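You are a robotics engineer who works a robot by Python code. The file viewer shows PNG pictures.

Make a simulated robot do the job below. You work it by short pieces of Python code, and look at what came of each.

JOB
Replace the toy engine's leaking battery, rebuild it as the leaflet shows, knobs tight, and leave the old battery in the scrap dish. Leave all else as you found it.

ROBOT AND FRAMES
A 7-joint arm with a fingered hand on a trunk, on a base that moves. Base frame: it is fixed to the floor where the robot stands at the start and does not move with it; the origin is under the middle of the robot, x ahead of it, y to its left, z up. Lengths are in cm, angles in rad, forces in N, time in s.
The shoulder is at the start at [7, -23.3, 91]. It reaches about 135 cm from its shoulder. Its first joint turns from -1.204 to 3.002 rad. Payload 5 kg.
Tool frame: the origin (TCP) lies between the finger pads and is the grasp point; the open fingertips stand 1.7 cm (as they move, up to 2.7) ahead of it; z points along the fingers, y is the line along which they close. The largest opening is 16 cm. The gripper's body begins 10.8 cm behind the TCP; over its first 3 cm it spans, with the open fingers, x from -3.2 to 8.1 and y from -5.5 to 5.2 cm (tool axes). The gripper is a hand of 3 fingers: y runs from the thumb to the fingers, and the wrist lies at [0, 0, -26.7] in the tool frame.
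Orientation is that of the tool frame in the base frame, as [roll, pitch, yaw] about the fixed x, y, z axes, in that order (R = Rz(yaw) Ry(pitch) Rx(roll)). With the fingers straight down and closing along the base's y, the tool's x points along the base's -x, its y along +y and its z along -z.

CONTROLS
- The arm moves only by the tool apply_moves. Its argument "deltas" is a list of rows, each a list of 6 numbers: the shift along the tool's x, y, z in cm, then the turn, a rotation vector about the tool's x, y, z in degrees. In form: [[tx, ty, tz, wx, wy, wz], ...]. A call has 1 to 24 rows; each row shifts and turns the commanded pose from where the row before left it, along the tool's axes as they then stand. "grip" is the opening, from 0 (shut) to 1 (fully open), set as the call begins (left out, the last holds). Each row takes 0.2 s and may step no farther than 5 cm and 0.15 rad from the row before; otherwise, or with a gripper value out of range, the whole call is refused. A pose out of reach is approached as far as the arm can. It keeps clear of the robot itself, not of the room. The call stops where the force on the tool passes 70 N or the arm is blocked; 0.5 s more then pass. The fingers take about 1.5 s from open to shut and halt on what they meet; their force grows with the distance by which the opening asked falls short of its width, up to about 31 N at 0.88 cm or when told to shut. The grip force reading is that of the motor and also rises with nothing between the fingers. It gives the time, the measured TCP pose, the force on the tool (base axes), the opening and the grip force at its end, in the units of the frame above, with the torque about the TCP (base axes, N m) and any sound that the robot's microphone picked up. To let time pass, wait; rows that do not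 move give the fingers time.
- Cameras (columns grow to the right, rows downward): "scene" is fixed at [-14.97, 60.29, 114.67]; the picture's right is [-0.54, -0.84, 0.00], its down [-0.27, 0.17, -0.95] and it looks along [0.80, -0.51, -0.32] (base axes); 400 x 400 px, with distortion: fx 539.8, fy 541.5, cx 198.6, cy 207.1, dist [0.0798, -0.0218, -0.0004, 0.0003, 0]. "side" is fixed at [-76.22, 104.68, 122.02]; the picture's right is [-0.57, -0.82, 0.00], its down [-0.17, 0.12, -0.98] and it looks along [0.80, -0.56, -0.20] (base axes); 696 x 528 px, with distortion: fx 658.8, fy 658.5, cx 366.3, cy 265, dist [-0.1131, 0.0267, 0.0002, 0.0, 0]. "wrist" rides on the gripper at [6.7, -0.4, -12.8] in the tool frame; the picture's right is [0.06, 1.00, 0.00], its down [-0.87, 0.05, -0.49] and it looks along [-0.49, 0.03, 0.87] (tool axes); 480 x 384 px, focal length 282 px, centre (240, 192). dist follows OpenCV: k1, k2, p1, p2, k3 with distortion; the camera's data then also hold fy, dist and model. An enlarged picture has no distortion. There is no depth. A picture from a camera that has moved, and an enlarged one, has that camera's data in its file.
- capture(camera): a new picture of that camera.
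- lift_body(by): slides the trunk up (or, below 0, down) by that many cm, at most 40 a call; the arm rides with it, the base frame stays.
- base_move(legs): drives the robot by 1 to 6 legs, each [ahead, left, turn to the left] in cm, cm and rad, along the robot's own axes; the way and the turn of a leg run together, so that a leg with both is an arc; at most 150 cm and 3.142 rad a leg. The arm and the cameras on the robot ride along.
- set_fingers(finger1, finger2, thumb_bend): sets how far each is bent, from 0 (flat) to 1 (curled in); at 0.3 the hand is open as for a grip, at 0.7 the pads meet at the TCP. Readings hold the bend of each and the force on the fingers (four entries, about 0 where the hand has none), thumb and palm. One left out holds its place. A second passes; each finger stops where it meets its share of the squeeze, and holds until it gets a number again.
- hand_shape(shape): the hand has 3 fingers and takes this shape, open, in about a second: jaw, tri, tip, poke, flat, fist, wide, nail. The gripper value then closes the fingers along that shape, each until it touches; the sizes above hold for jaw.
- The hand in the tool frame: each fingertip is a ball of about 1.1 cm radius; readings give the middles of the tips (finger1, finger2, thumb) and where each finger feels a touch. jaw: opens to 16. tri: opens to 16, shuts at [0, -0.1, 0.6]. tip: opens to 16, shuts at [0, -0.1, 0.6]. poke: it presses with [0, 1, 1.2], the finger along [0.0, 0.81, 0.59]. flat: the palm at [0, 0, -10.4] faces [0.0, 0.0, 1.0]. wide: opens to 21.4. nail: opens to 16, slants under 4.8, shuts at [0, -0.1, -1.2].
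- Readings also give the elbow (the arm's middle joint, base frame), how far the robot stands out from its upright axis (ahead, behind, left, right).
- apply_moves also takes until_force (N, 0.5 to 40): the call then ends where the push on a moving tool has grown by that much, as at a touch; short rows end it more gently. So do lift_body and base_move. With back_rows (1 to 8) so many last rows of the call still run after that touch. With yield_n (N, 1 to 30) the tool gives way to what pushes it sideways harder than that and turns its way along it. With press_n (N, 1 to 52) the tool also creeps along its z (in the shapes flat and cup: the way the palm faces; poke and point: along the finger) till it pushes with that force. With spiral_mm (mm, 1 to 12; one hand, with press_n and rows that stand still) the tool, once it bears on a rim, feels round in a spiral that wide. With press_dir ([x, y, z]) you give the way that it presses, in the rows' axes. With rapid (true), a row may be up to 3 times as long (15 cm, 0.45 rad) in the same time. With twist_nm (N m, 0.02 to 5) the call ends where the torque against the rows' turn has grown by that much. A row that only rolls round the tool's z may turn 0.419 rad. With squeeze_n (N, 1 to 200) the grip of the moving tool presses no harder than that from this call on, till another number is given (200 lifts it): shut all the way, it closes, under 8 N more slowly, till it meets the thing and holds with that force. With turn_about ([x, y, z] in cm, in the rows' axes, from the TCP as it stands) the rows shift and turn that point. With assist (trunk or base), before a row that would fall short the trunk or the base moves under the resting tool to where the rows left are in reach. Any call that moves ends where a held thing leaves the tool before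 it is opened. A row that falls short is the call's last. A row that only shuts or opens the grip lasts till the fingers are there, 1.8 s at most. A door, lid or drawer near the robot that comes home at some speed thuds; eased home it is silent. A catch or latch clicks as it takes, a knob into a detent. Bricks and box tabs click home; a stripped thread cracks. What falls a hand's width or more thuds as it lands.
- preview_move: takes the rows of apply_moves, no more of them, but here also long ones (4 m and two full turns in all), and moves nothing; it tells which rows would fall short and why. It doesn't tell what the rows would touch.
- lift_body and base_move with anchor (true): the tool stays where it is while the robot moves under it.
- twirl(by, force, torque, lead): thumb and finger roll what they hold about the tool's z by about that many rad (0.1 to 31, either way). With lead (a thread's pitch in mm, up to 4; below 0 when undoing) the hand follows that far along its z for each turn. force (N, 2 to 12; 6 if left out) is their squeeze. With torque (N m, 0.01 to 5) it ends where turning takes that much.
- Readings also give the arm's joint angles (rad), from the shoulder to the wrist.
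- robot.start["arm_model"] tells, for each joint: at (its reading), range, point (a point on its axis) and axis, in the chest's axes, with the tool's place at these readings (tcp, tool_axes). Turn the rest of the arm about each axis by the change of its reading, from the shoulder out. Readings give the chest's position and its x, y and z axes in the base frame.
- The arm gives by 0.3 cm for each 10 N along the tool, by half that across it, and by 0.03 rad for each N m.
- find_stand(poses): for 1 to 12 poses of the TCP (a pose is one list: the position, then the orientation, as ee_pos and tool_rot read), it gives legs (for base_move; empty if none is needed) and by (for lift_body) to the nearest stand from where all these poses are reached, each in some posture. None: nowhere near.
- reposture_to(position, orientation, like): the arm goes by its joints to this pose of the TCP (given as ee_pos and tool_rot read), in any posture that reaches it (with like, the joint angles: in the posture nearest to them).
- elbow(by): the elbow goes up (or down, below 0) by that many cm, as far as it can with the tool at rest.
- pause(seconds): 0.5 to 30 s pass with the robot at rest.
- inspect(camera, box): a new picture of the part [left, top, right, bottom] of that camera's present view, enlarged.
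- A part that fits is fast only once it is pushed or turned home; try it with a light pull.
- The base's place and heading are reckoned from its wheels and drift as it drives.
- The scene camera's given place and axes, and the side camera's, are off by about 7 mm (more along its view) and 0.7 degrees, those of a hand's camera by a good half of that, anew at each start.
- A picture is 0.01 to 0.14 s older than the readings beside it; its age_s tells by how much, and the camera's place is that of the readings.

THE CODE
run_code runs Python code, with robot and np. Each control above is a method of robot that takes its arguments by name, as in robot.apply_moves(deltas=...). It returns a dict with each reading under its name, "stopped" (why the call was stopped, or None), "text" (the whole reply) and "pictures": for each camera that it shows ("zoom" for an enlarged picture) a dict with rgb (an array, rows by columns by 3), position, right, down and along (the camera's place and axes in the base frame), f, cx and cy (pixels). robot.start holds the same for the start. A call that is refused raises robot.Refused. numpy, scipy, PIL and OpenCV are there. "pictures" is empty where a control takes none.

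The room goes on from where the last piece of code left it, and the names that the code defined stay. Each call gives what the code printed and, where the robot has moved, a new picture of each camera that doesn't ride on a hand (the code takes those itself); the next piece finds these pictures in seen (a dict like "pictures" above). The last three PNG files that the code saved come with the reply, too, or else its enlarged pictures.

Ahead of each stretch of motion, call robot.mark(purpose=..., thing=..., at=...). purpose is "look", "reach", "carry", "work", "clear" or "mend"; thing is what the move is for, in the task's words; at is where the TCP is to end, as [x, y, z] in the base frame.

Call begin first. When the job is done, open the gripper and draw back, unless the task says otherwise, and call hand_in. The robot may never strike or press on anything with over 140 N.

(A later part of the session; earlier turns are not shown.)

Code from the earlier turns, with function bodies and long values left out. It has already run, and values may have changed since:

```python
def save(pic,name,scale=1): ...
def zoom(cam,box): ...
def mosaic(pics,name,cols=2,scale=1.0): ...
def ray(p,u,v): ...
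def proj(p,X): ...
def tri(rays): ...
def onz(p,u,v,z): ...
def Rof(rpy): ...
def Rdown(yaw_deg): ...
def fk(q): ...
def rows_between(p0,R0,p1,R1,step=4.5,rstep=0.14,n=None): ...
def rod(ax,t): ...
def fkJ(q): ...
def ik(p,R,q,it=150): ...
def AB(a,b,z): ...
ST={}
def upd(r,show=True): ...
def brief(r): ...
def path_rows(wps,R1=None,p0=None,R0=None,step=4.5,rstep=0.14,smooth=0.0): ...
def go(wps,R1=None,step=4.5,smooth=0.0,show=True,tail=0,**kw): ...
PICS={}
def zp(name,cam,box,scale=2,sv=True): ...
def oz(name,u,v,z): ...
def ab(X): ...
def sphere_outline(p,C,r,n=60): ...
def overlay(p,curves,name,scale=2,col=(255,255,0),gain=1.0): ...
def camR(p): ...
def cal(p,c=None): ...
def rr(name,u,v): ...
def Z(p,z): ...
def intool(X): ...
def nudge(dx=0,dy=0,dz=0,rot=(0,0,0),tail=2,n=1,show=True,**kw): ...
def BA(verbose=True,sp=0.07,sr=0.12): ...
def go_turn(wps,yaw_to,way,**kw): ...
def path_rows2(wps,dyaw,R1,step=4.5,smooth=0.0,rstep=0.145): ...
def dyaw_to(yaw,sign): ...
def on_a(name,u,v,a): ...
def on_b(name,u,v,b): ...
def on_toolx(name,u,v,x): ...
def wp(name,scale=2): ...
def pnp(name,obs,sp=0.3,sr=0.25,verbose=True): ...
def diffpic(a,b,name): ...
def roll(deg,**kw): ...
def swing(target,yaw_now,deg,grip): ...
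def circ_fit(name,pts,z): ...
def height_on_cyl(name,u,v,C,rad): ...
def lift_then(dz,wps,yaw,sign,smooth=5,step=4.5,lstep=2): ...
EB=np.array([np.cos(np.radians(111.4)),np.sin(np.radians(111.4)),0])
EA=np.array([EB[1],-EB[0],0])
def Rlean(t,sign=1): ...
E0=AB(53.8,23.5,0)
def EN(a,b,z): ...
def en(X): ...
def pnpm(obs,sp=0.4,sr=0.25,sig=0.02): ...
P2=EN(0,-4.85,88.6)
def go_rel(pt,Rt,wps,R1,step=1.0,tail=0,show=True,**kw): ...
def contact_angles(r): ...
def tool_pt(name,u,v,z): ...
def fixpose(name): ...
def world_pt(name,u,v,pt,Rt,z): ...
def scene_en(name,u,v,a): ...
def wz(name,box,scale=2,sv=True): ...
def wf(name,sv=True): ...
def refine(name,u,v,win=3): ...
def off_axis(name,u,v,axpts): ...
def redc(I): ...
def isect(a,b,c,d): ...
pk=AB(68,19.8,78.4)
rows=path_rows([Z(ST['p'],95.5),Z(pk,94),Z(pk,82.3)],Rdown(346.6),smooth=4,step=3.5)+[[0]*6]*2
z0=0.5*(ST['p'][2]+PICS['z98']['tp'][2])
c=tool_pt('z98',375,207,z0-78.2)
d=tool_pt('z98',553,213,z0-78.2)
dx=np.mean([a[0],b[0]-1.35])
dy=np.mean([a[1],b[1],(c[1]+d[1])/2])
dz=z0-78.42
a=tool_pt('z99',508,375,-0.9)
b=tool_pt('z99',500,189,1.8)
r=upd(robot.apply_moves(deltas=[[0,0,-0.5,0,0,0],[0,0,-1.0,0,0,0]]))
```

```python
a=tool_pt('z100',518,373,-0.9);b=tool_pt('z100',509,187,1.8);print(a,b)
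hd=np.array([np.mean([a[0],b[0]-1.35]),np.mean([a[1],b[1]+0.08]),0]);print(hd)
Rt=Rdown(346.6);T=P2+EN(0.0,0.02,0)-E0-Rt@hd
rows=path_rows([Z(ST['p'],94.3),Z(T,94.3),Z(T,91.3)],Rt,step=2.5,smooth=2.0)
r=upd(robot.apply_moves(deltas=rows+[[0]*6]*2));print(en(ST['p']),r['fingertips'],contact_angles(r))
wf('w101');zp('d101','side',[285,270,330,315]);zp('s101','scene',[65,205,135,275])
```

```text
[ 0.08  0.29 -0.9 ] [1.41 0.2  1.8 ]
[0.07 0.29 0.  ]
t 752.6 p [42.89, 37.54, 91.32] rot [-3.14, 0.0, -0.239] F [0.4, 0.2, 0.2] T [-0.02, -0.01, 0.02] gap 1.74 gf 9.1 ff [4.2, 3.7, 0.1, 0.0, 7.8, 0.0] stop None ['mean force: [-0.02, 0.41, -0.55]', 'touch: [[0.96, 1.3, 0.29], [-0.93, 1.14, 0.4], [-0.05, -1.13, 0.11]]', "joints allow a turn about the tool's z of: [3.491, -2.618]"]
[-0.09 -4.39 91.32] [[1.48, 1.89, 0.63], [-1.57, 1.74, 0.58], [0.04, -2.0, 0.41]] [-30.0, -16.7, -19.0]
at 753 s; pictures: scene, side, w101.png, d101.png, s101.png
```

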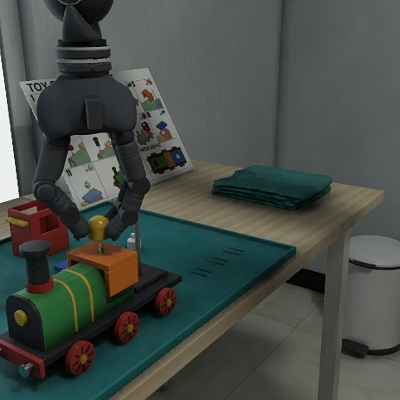

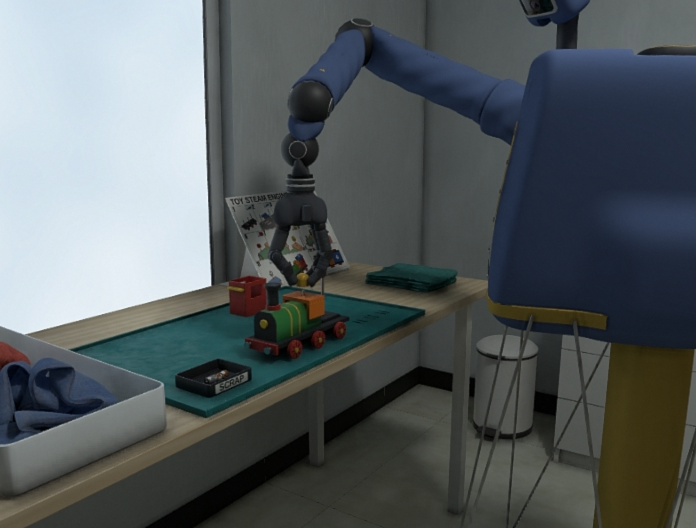

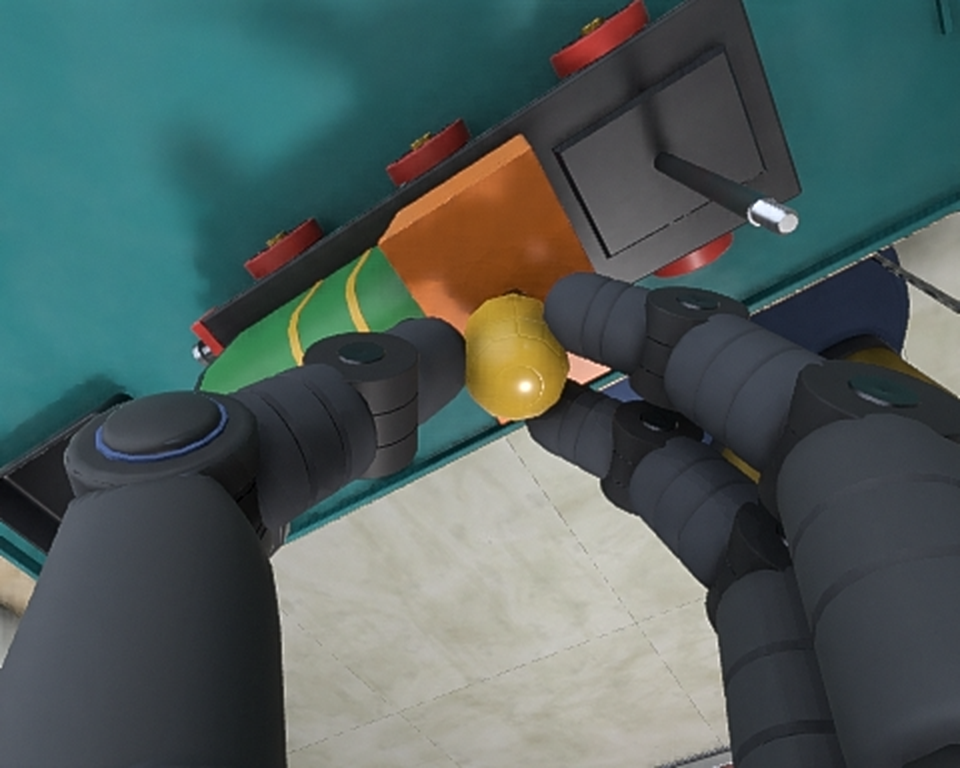

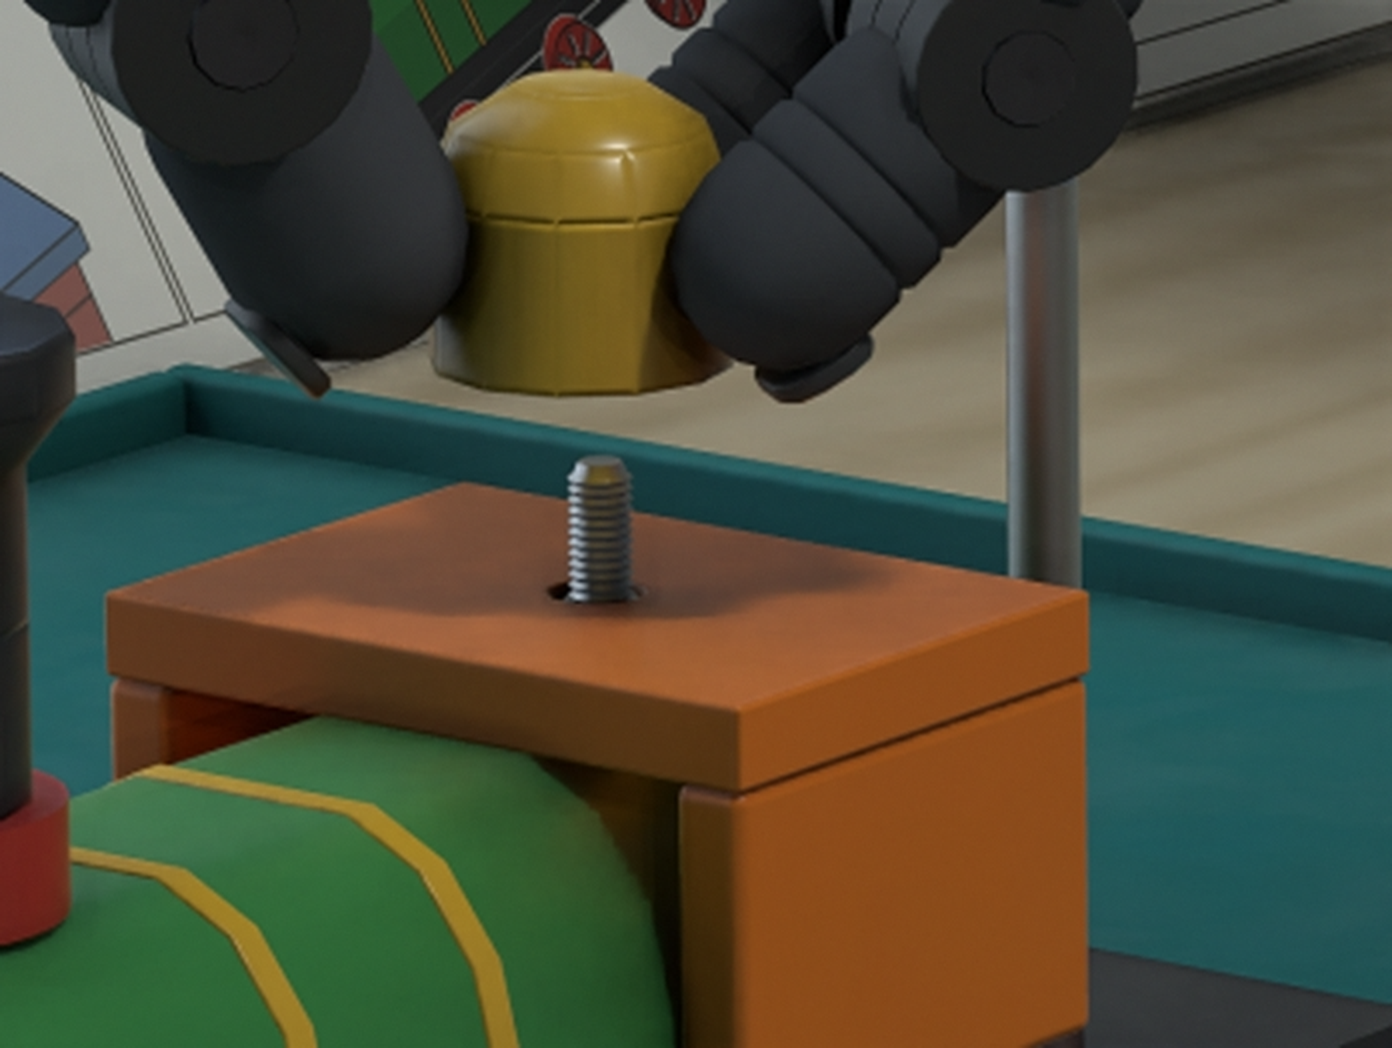

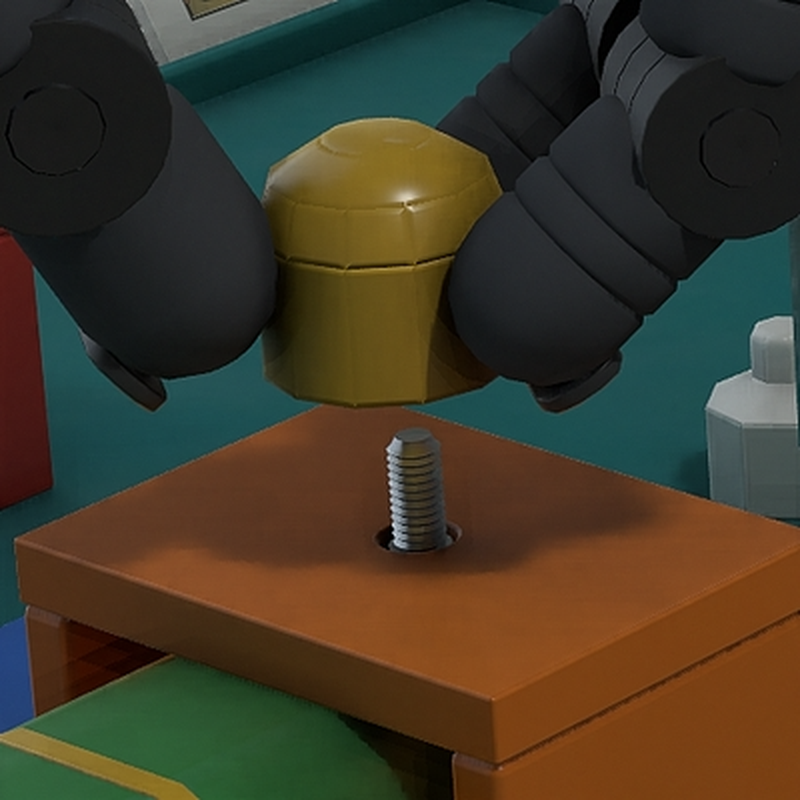

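```python
zt=PICS['w101']['tp'][2];print(zt,ST['p'][2])
z0=91.3
c1=tool_pt('w101',379,245,z0-87.32);c2=tool_pt('w101',527,147,z0-87.32);p3=tool_pt('w101',786.5,221,z0-91.33)
eb=PICS['w101']['tR'].T@EB;ea=PICS['w101']['tR'].T@EA
print('post2 from P3',p3+6.62*eb,'from corners',(c1+c2)/2-3.7*ea,np.linalg.norm(c1-c2),'edge of hole',tool_pt('w101',515,290,z0-87.32))
wz('z101',[170,60,310,172]);print(ea,eb)
```

```text
91.31326505987283 91.32
post2 from P3 [ 0.3   0.4  -0.02] from corners [0.33 0.42 3.98] 5.028101571219076 edge of hole [0.76 0.39 3.98]
[ 0.82 -0.57 -0.  ] [-0.57 -0.82  0.  ]
at 753 s; pictures: z101.png
```

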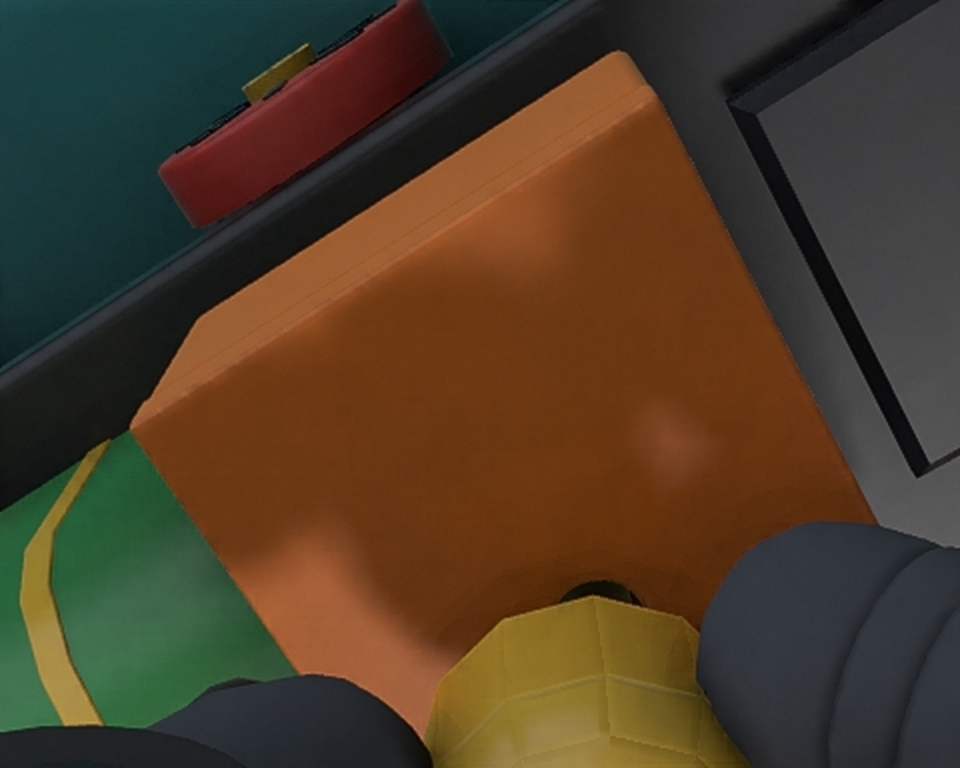

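```python
rows=[[0.2,0.15,0.25,0,0,0],[0,0,0.15,0,0,0]]+[[0,0,0.2,0,0,0]]*8
r=upd(robot.apply_moves(deltas=rows,until_force=2.5));print(en(ST['p']),r['fingertips'],contact_angles(r))
wz('z102',[130,100,370,292]);zp('d102','side',[285,270,330,315]);zp('s102','scene',[65,205,135,275])
```

```text
t 754.7 p [43.31, 37.58, 90.22] rot [-3.14, 0.002, -0.239] F [0.8, -1.0, 0.2] T [0.01, -0.01, 0.0] gap 1.75 gf 9.6 ff [4.7, 4.1, 0.1, 0.0, 7.7, 0.0] stop stopped in row 8: the force on the tool changed by as much as was asked; the commanded pose now lies on the row's line, as far along as the tool got ['touch: [[0.99, 1.38, 0.45], [-0.88, 1.22, 0.53], [-0.04, -1.2, 0.19]]', "joints allow a turn about the tool's z of: [3.491, -2.618]", "stopped in row 8: the force on the tool changed by as much as was asked; the commanded pose now lies on the row's line, as far along as the tool got"]
[ 0.32 -4.5  90.22] [[1.48, 1.89, 0.63], [-1.57, 1.74, 0.58], [0.04, -2.0, 0.41]] [-19.4, -5.5, -15.4]
at 755 s; pictures: scene, side, z102.png, d102.png, s102.png
```

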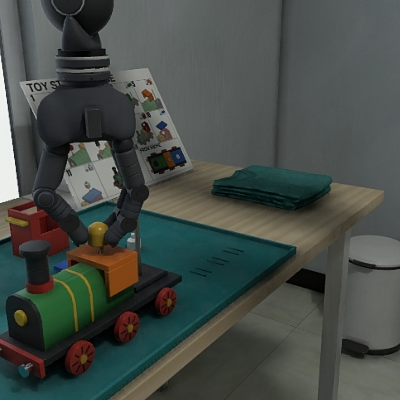

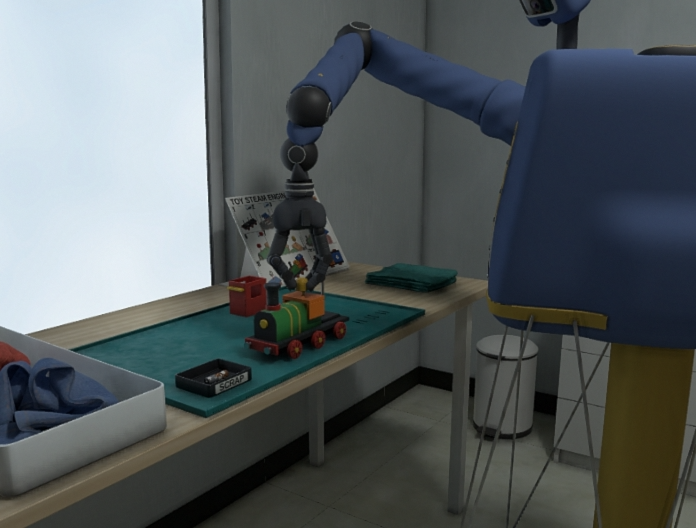

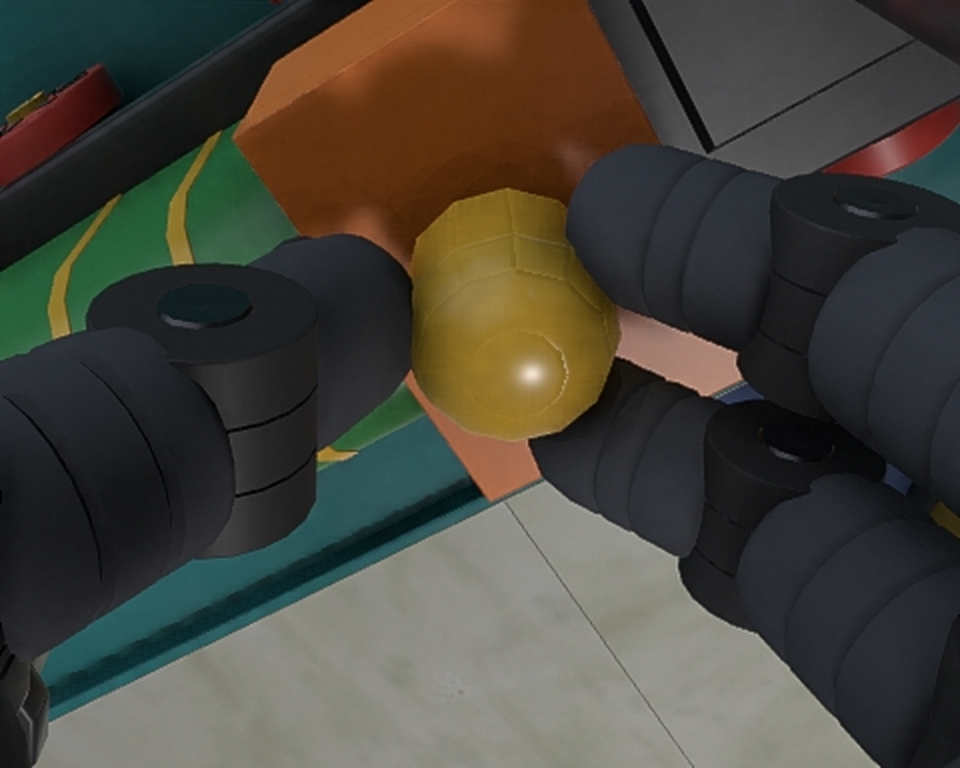

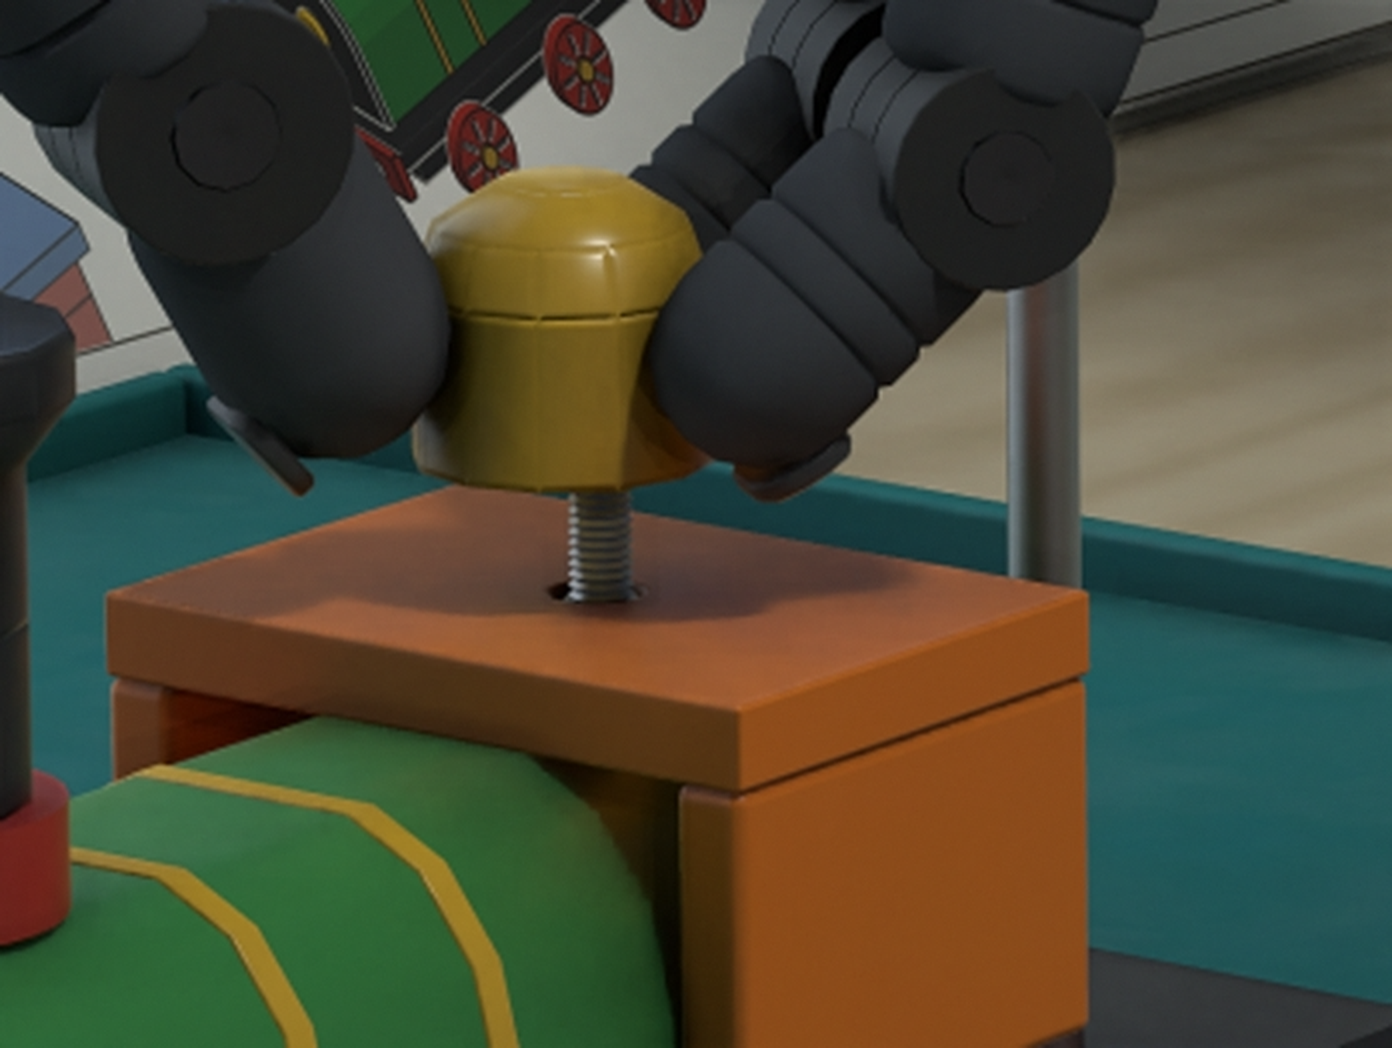

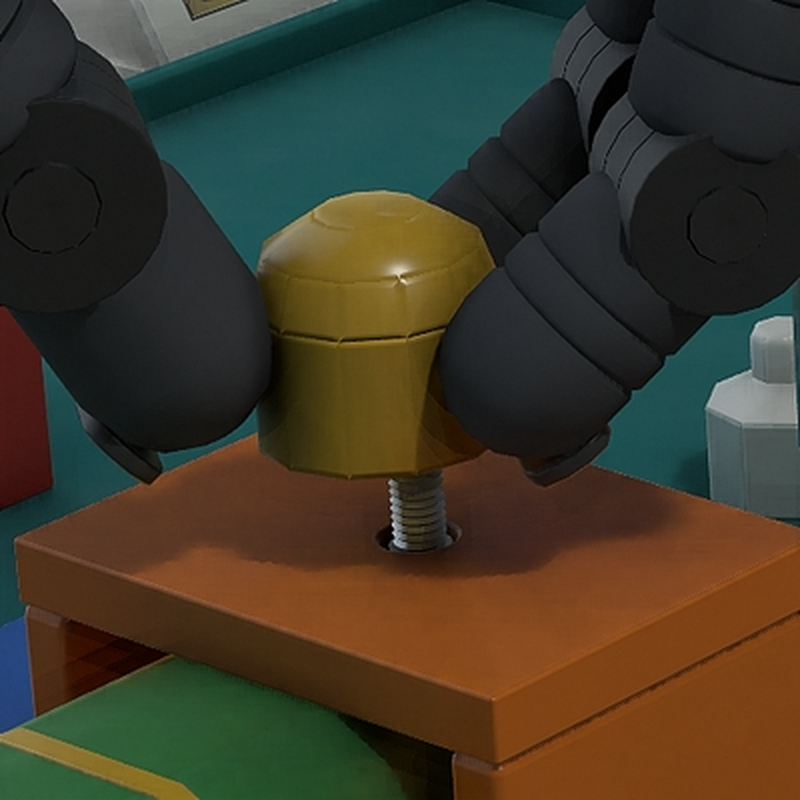

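```python
wf('w102')
z0=90.35
print(en(PICS['w102']['tp']))
c1=tool_pt('z102',236,143,z0-87.32);c3=tool_pt('z102',492,502,z0-87.32)
print('tank corners',c1,c3,'post2',(c1+c3)/2-2.6*eb)
c1b=tool_pt('z101',131,428,91.3-87.32);print('before',c1b,c1b-3.7*ea-2.6*eb,c1-3.7*ea-2.6*eb)
```

```text
[ 0.46 -4.61 90.31]
tank corners [ 1.38 -3.63  3.03] [-4.61  0.55  3.03] post2 [-0.12  0.59  3.03]
before [ 1.87 -3.76  3.98] [0.34 0.5  3.98] [-0.16  0.63  3.03]
at 755 s; pictures: w102.png
```

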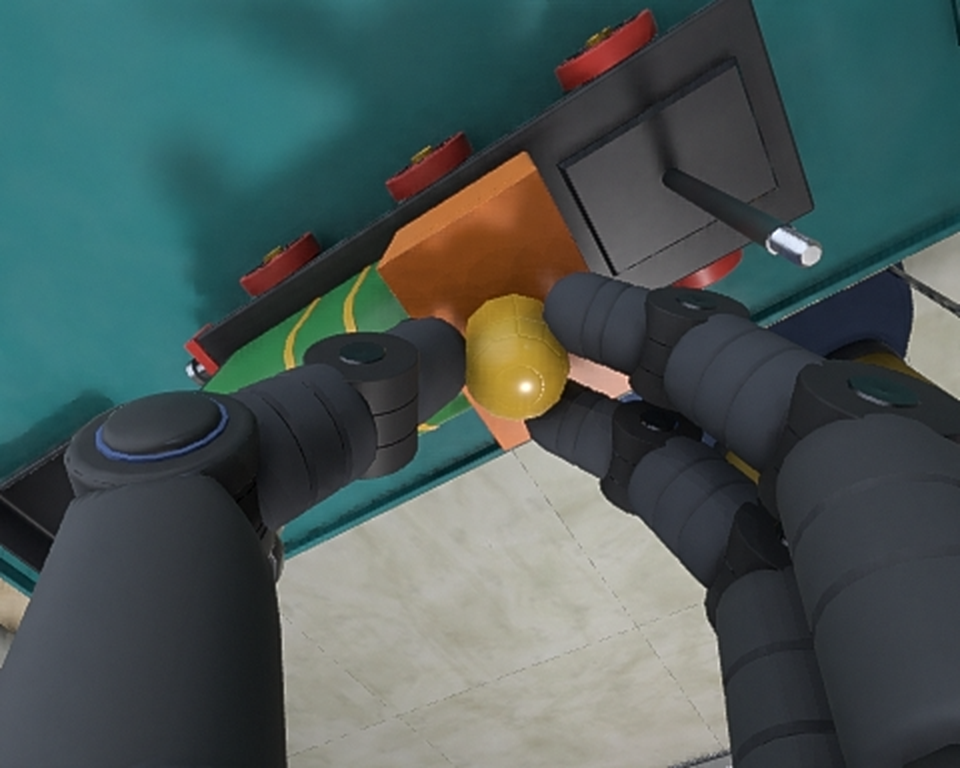

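```python
rows=[[-0.07,0.08,0,0,0,0]]*3+[[0]*6]*6
r=upd(robot.apply_moves(deltas=rows,press_n=2));print(en(ST['p']),r['fingertips'],contact_angles(r))
wz('z103',[130,100,370,292]);zp('d103','side',[285,270,330,315]);zp('s103','scene',[65,205,135,275])
```

```text
t 756.6 p [43.11, 37.32, 89.8] rot [-3.14, 0.002, -0.239] F [-0.1, 1.0, -0.6] T [-0.01, -0.04, 0.02] gap 1.68 gf 9.1 ff [4.2, 4.9, 0.0, 0.1, 7.8, 0.0] stop None ['mean force: [0.08, -0.11, -0.34]', 'touch: [[0.95, 1.31, 0.44], [-0.95, 1.18, 0.52], [-0.06, -1.14, 0.14]]', "joints allow a turn about the tool's z of: [3.491, -2.618]"]
[ 0.04 -4.67 89.8 ] [[1.51, 1.89, 0.69], [-1.57, 1.74, 0.58], [0.04, -2.0, 0.41]] [-23.3, -6.1, -17.4]
at 757 s; pictures: scene, side, z103.png, d103.png, s103.png
```

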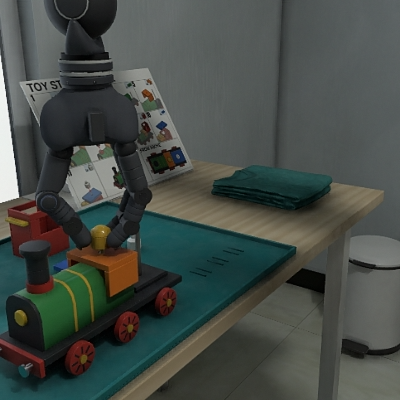

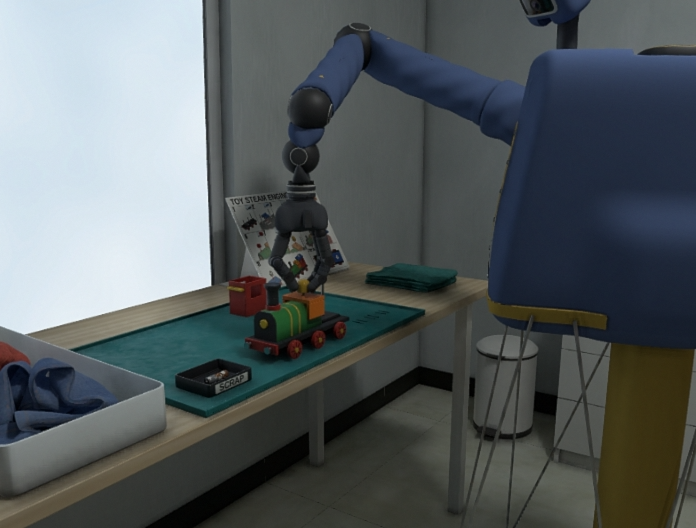

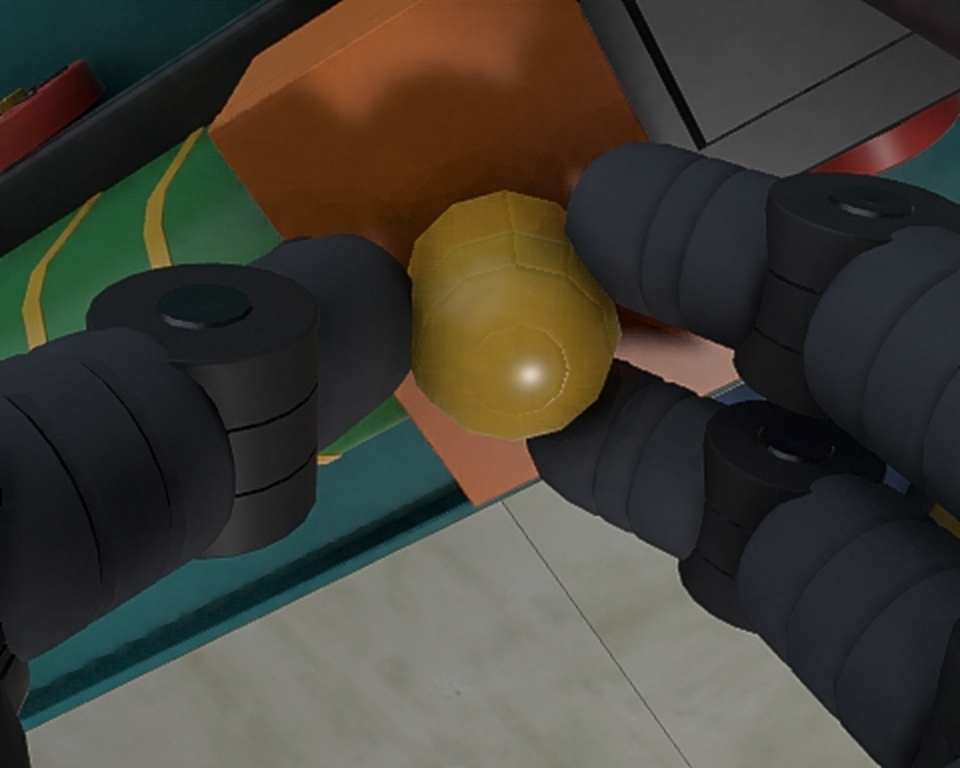

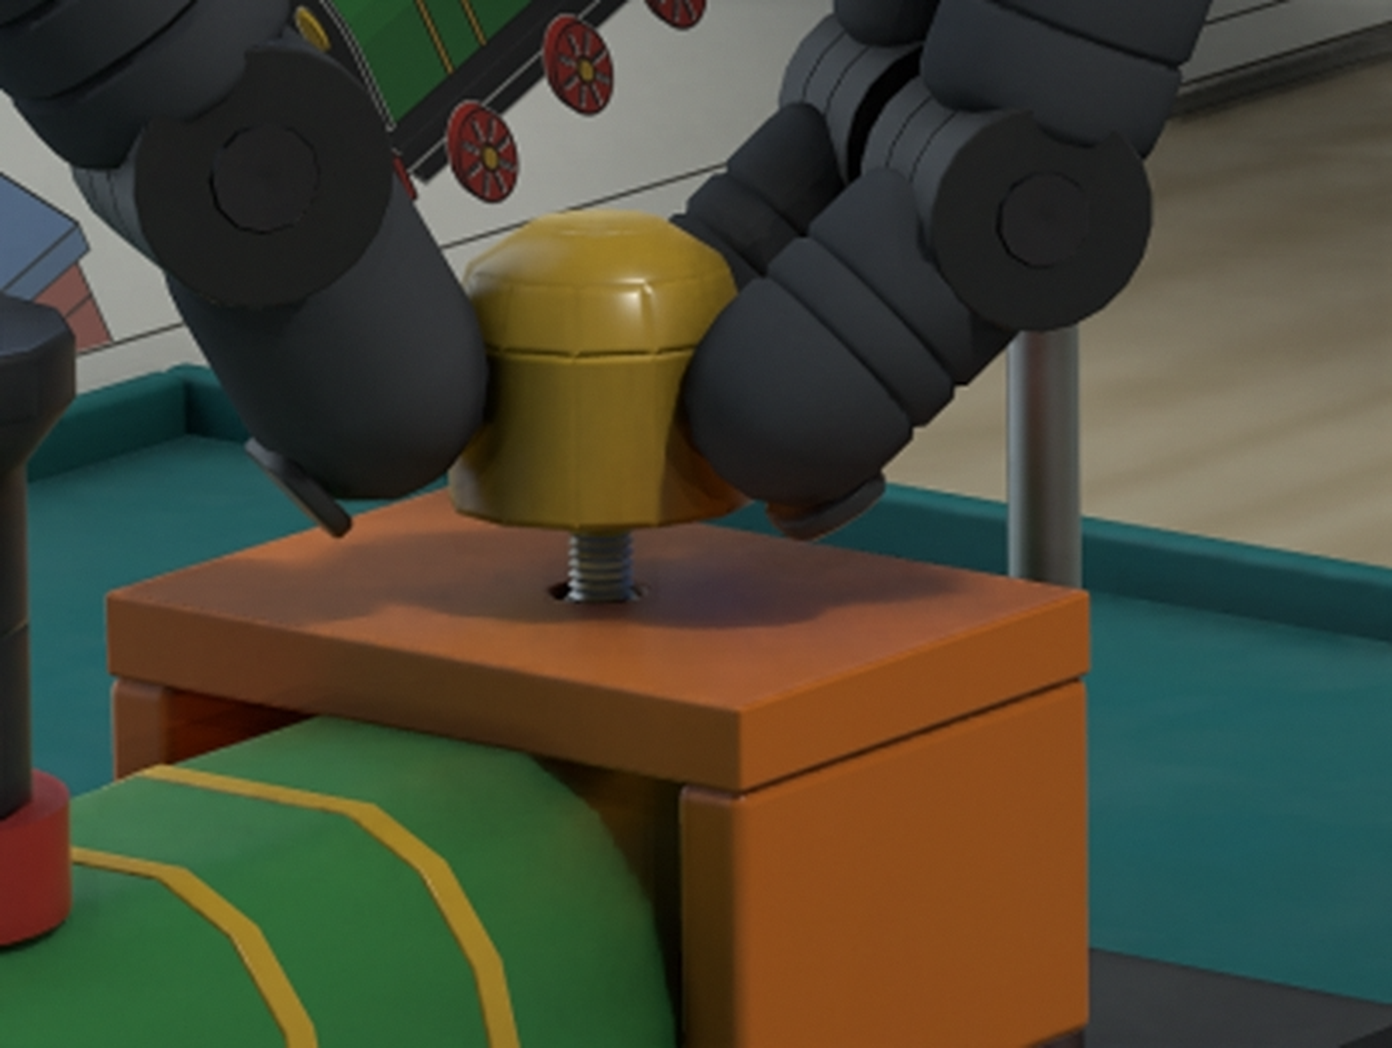

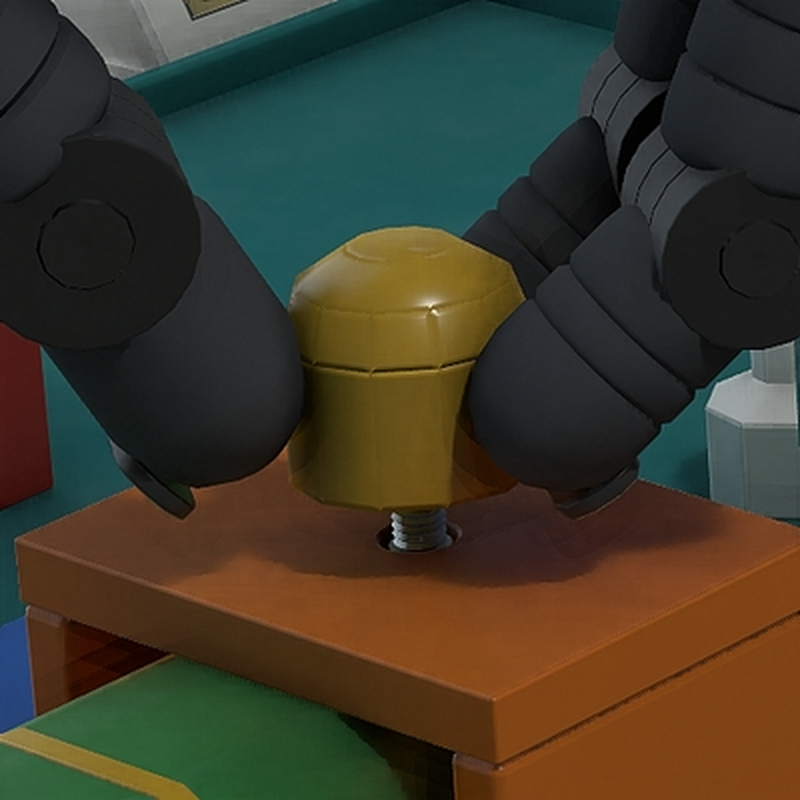

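```python
r=upd(robot.apply_moves(deltas=[[0,0,0.1,0,0,0]]*5,until_force=2.5));print(en(ST['p']),r['fingertips'],contact_angles(r))
wz('z104',[130,100,370,292]);zp('d104','side',[285,270,330,315])
```

```text
t 757.9 p [43.04, 37.34, 89.73] rot [-3.14, 0.0, -0.239] F [1.6, 2.8, -0.2] T [0.01, -0.02, -0.03] gap 1.65 gf 9.3 ff [4.2, 4.5, 0.1, 0.0, 8.6, 0.0] stop stopped in row 4: the force on the tool changed by as much as was asked; the commanded pose now lies on the row's line, as far along as the tool got ['touch: [[0.98, 1.12, 0.49], [-0.89, 1.22, 0.44], [-0.07, -1.13, 0.28]]', "joints allow a turn about the tool's z of: [3.491, -2.618]", "stopped in row 4: the force on the tool changed by as much as was asked; the commanded pose now lies on the row's line, as far along as the tool got"]
[-0.02 -4.63 89.73] [[1.5, 1.85, 0.58], [-1.57, 1.74, 0.58], [0.0, -2.14, 0.52]] [-7.0, -15.1, -13.4]
at 758 s; pictures: scene, side, z104.png, d104.png
```

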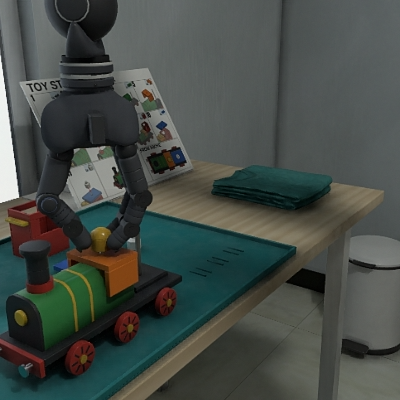

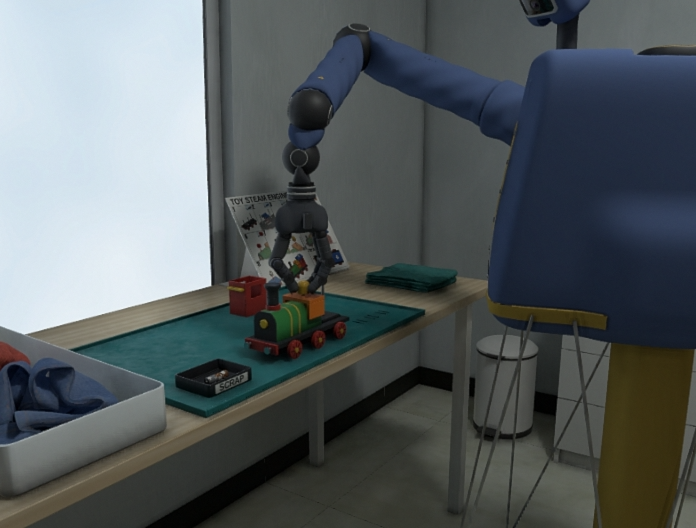

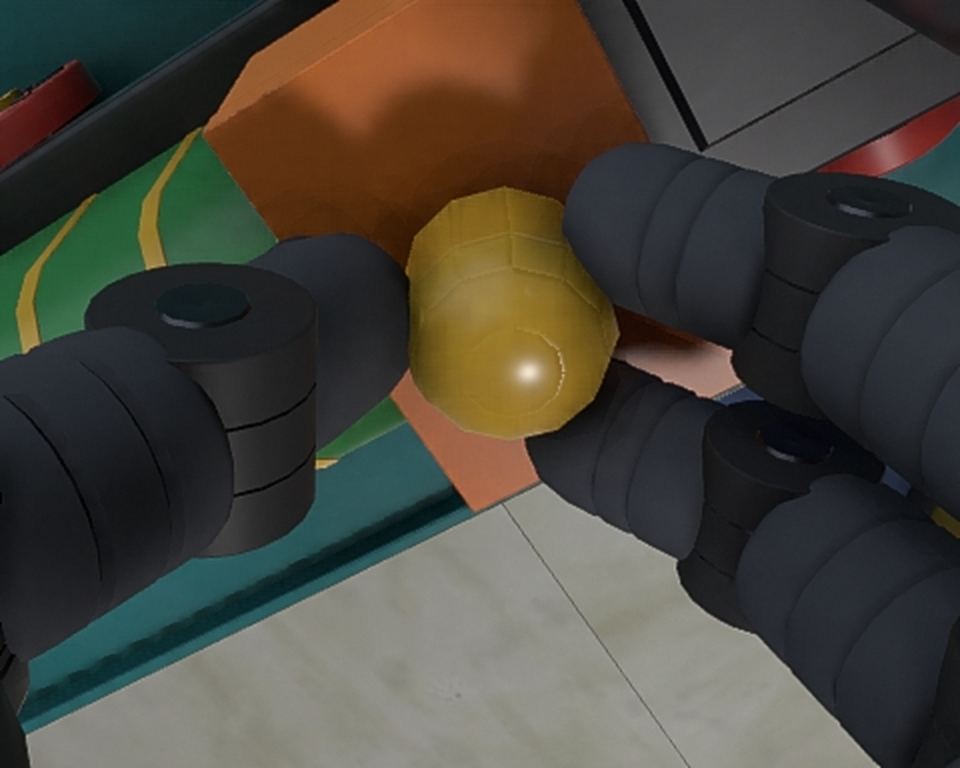

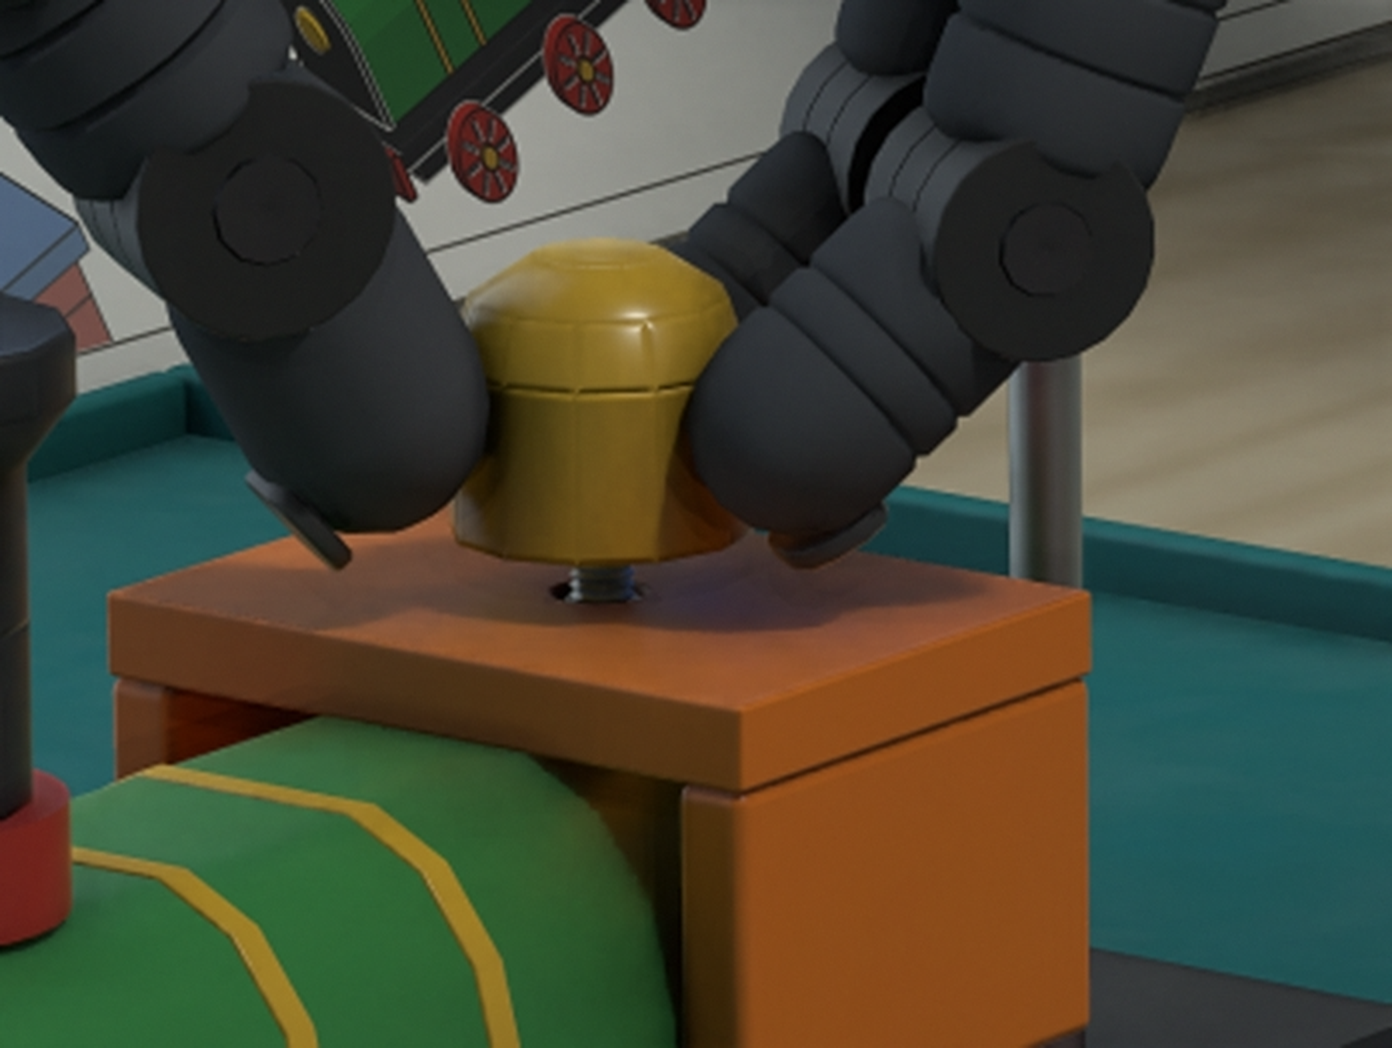

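```python
robot.mark(purpose='work',thing='dome knob',at=list(map(float,Z(P2,89.3))))
r=upd(robot.apply_moves(deltas=[[0]*6,[0.04,0.12,-0.22,0,0,0],[0]*6],grip=0.175));print(en(ST['p']),r['fingertips'],r['text'].split('joint angles')[1][:90])
wz('z105',[130,100,370,292])
```

```text
t 759.4 p [43.02, 37.17, 89.97] rot [-3.14, 0.002, -0.239] F [1.0, 0.1, -0.5] T [-0.03, 0.02, 0.0] gap 2.73 gf 0.1 ff [0.1, 0.0, 0.0, 0.1, 0.1, 0.0] stop None ["joints allow a turn about the tool's z of: [3.491, -2.618]"]
[-0.1  -4.78 89.97] [[1.54, 2.52, 0.74], [-1.49, 2.4, 0.56], [-0.06, -2.61, 0.49]] : [2.005, 0.276, -1.958, 2.154, -1.127, 0.204, -0.415]
elbow: [66.94, 6.18, 143.39]
joints
at 759 s; pictures: scene, side, z105.png
```

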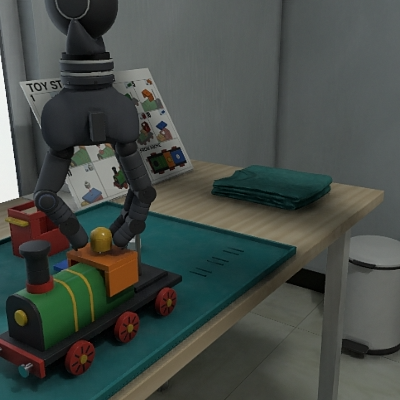

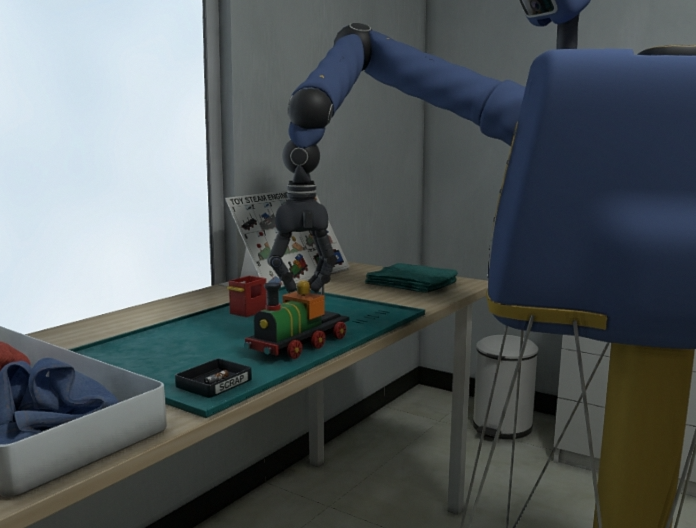

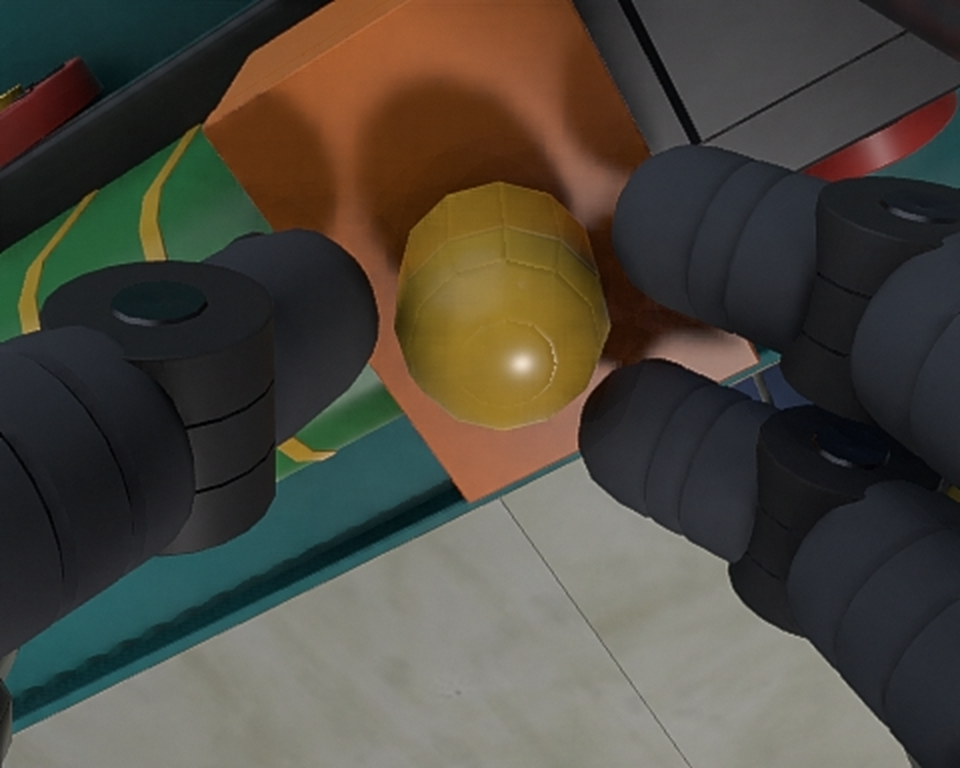

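```python
r=upd(robot.twirl(by=15.7,lead=1.8,force=6,torque=0.15),False);print(r['text']);print(en(ST['p']))
wz('z106',[130,100,370,292]);zp('d106','side',[285,270,330,315]);zp('s106','scene',[65,205,135,275])
```

```text
t: 809.5
ee_pos: [43.11, 36.96, 89.21]
tool_rot: [-3.135, -0.004, 2.903]
ft_force: [0.1, 0.0, -1.2]
mean force: [-0.5, 0.21, -0.69]
wrist_torque: [0.01, 0.01, 0.04]
finger_gap: 2.78
grip_force: 0.1
shape: tip
bend: [0.63, 0.63, 0.63]
finger forces: [0.0, 0.0, 0.0, 0.0, 0.1, 0.1]
fingertips: [[1.58, 2.44, 0.62], [-1.49, 2.4, 0.56], [-0.06, -2.61, 0.49]]
joint angles: [1.73, 0.337, -1.651, 2.133, -1.47, 0.115, 2.679]
elbow: [71.51, 5.88, 129.5]
trunk travel left (down, up): [-60.3, 33.7]
robot x, y, heading: [-0.09, 0.32, 0.645]
stands out: [69.1, 28.0, 28.0, 46.2]
chest position: [0.65, 0.08, 121.19]
chest axes: [[0.7994, 0.6007, -0.0046], [-0.6007, 0.7995, 0.0023], [0.005, 0.0009, 1.0]]
fingers rolled: 15.708
strokes: 6
[-0.09 -5.01 89.21]
at 809 s; pictures: scene, side, z106.png, d106.png, s106.png
```

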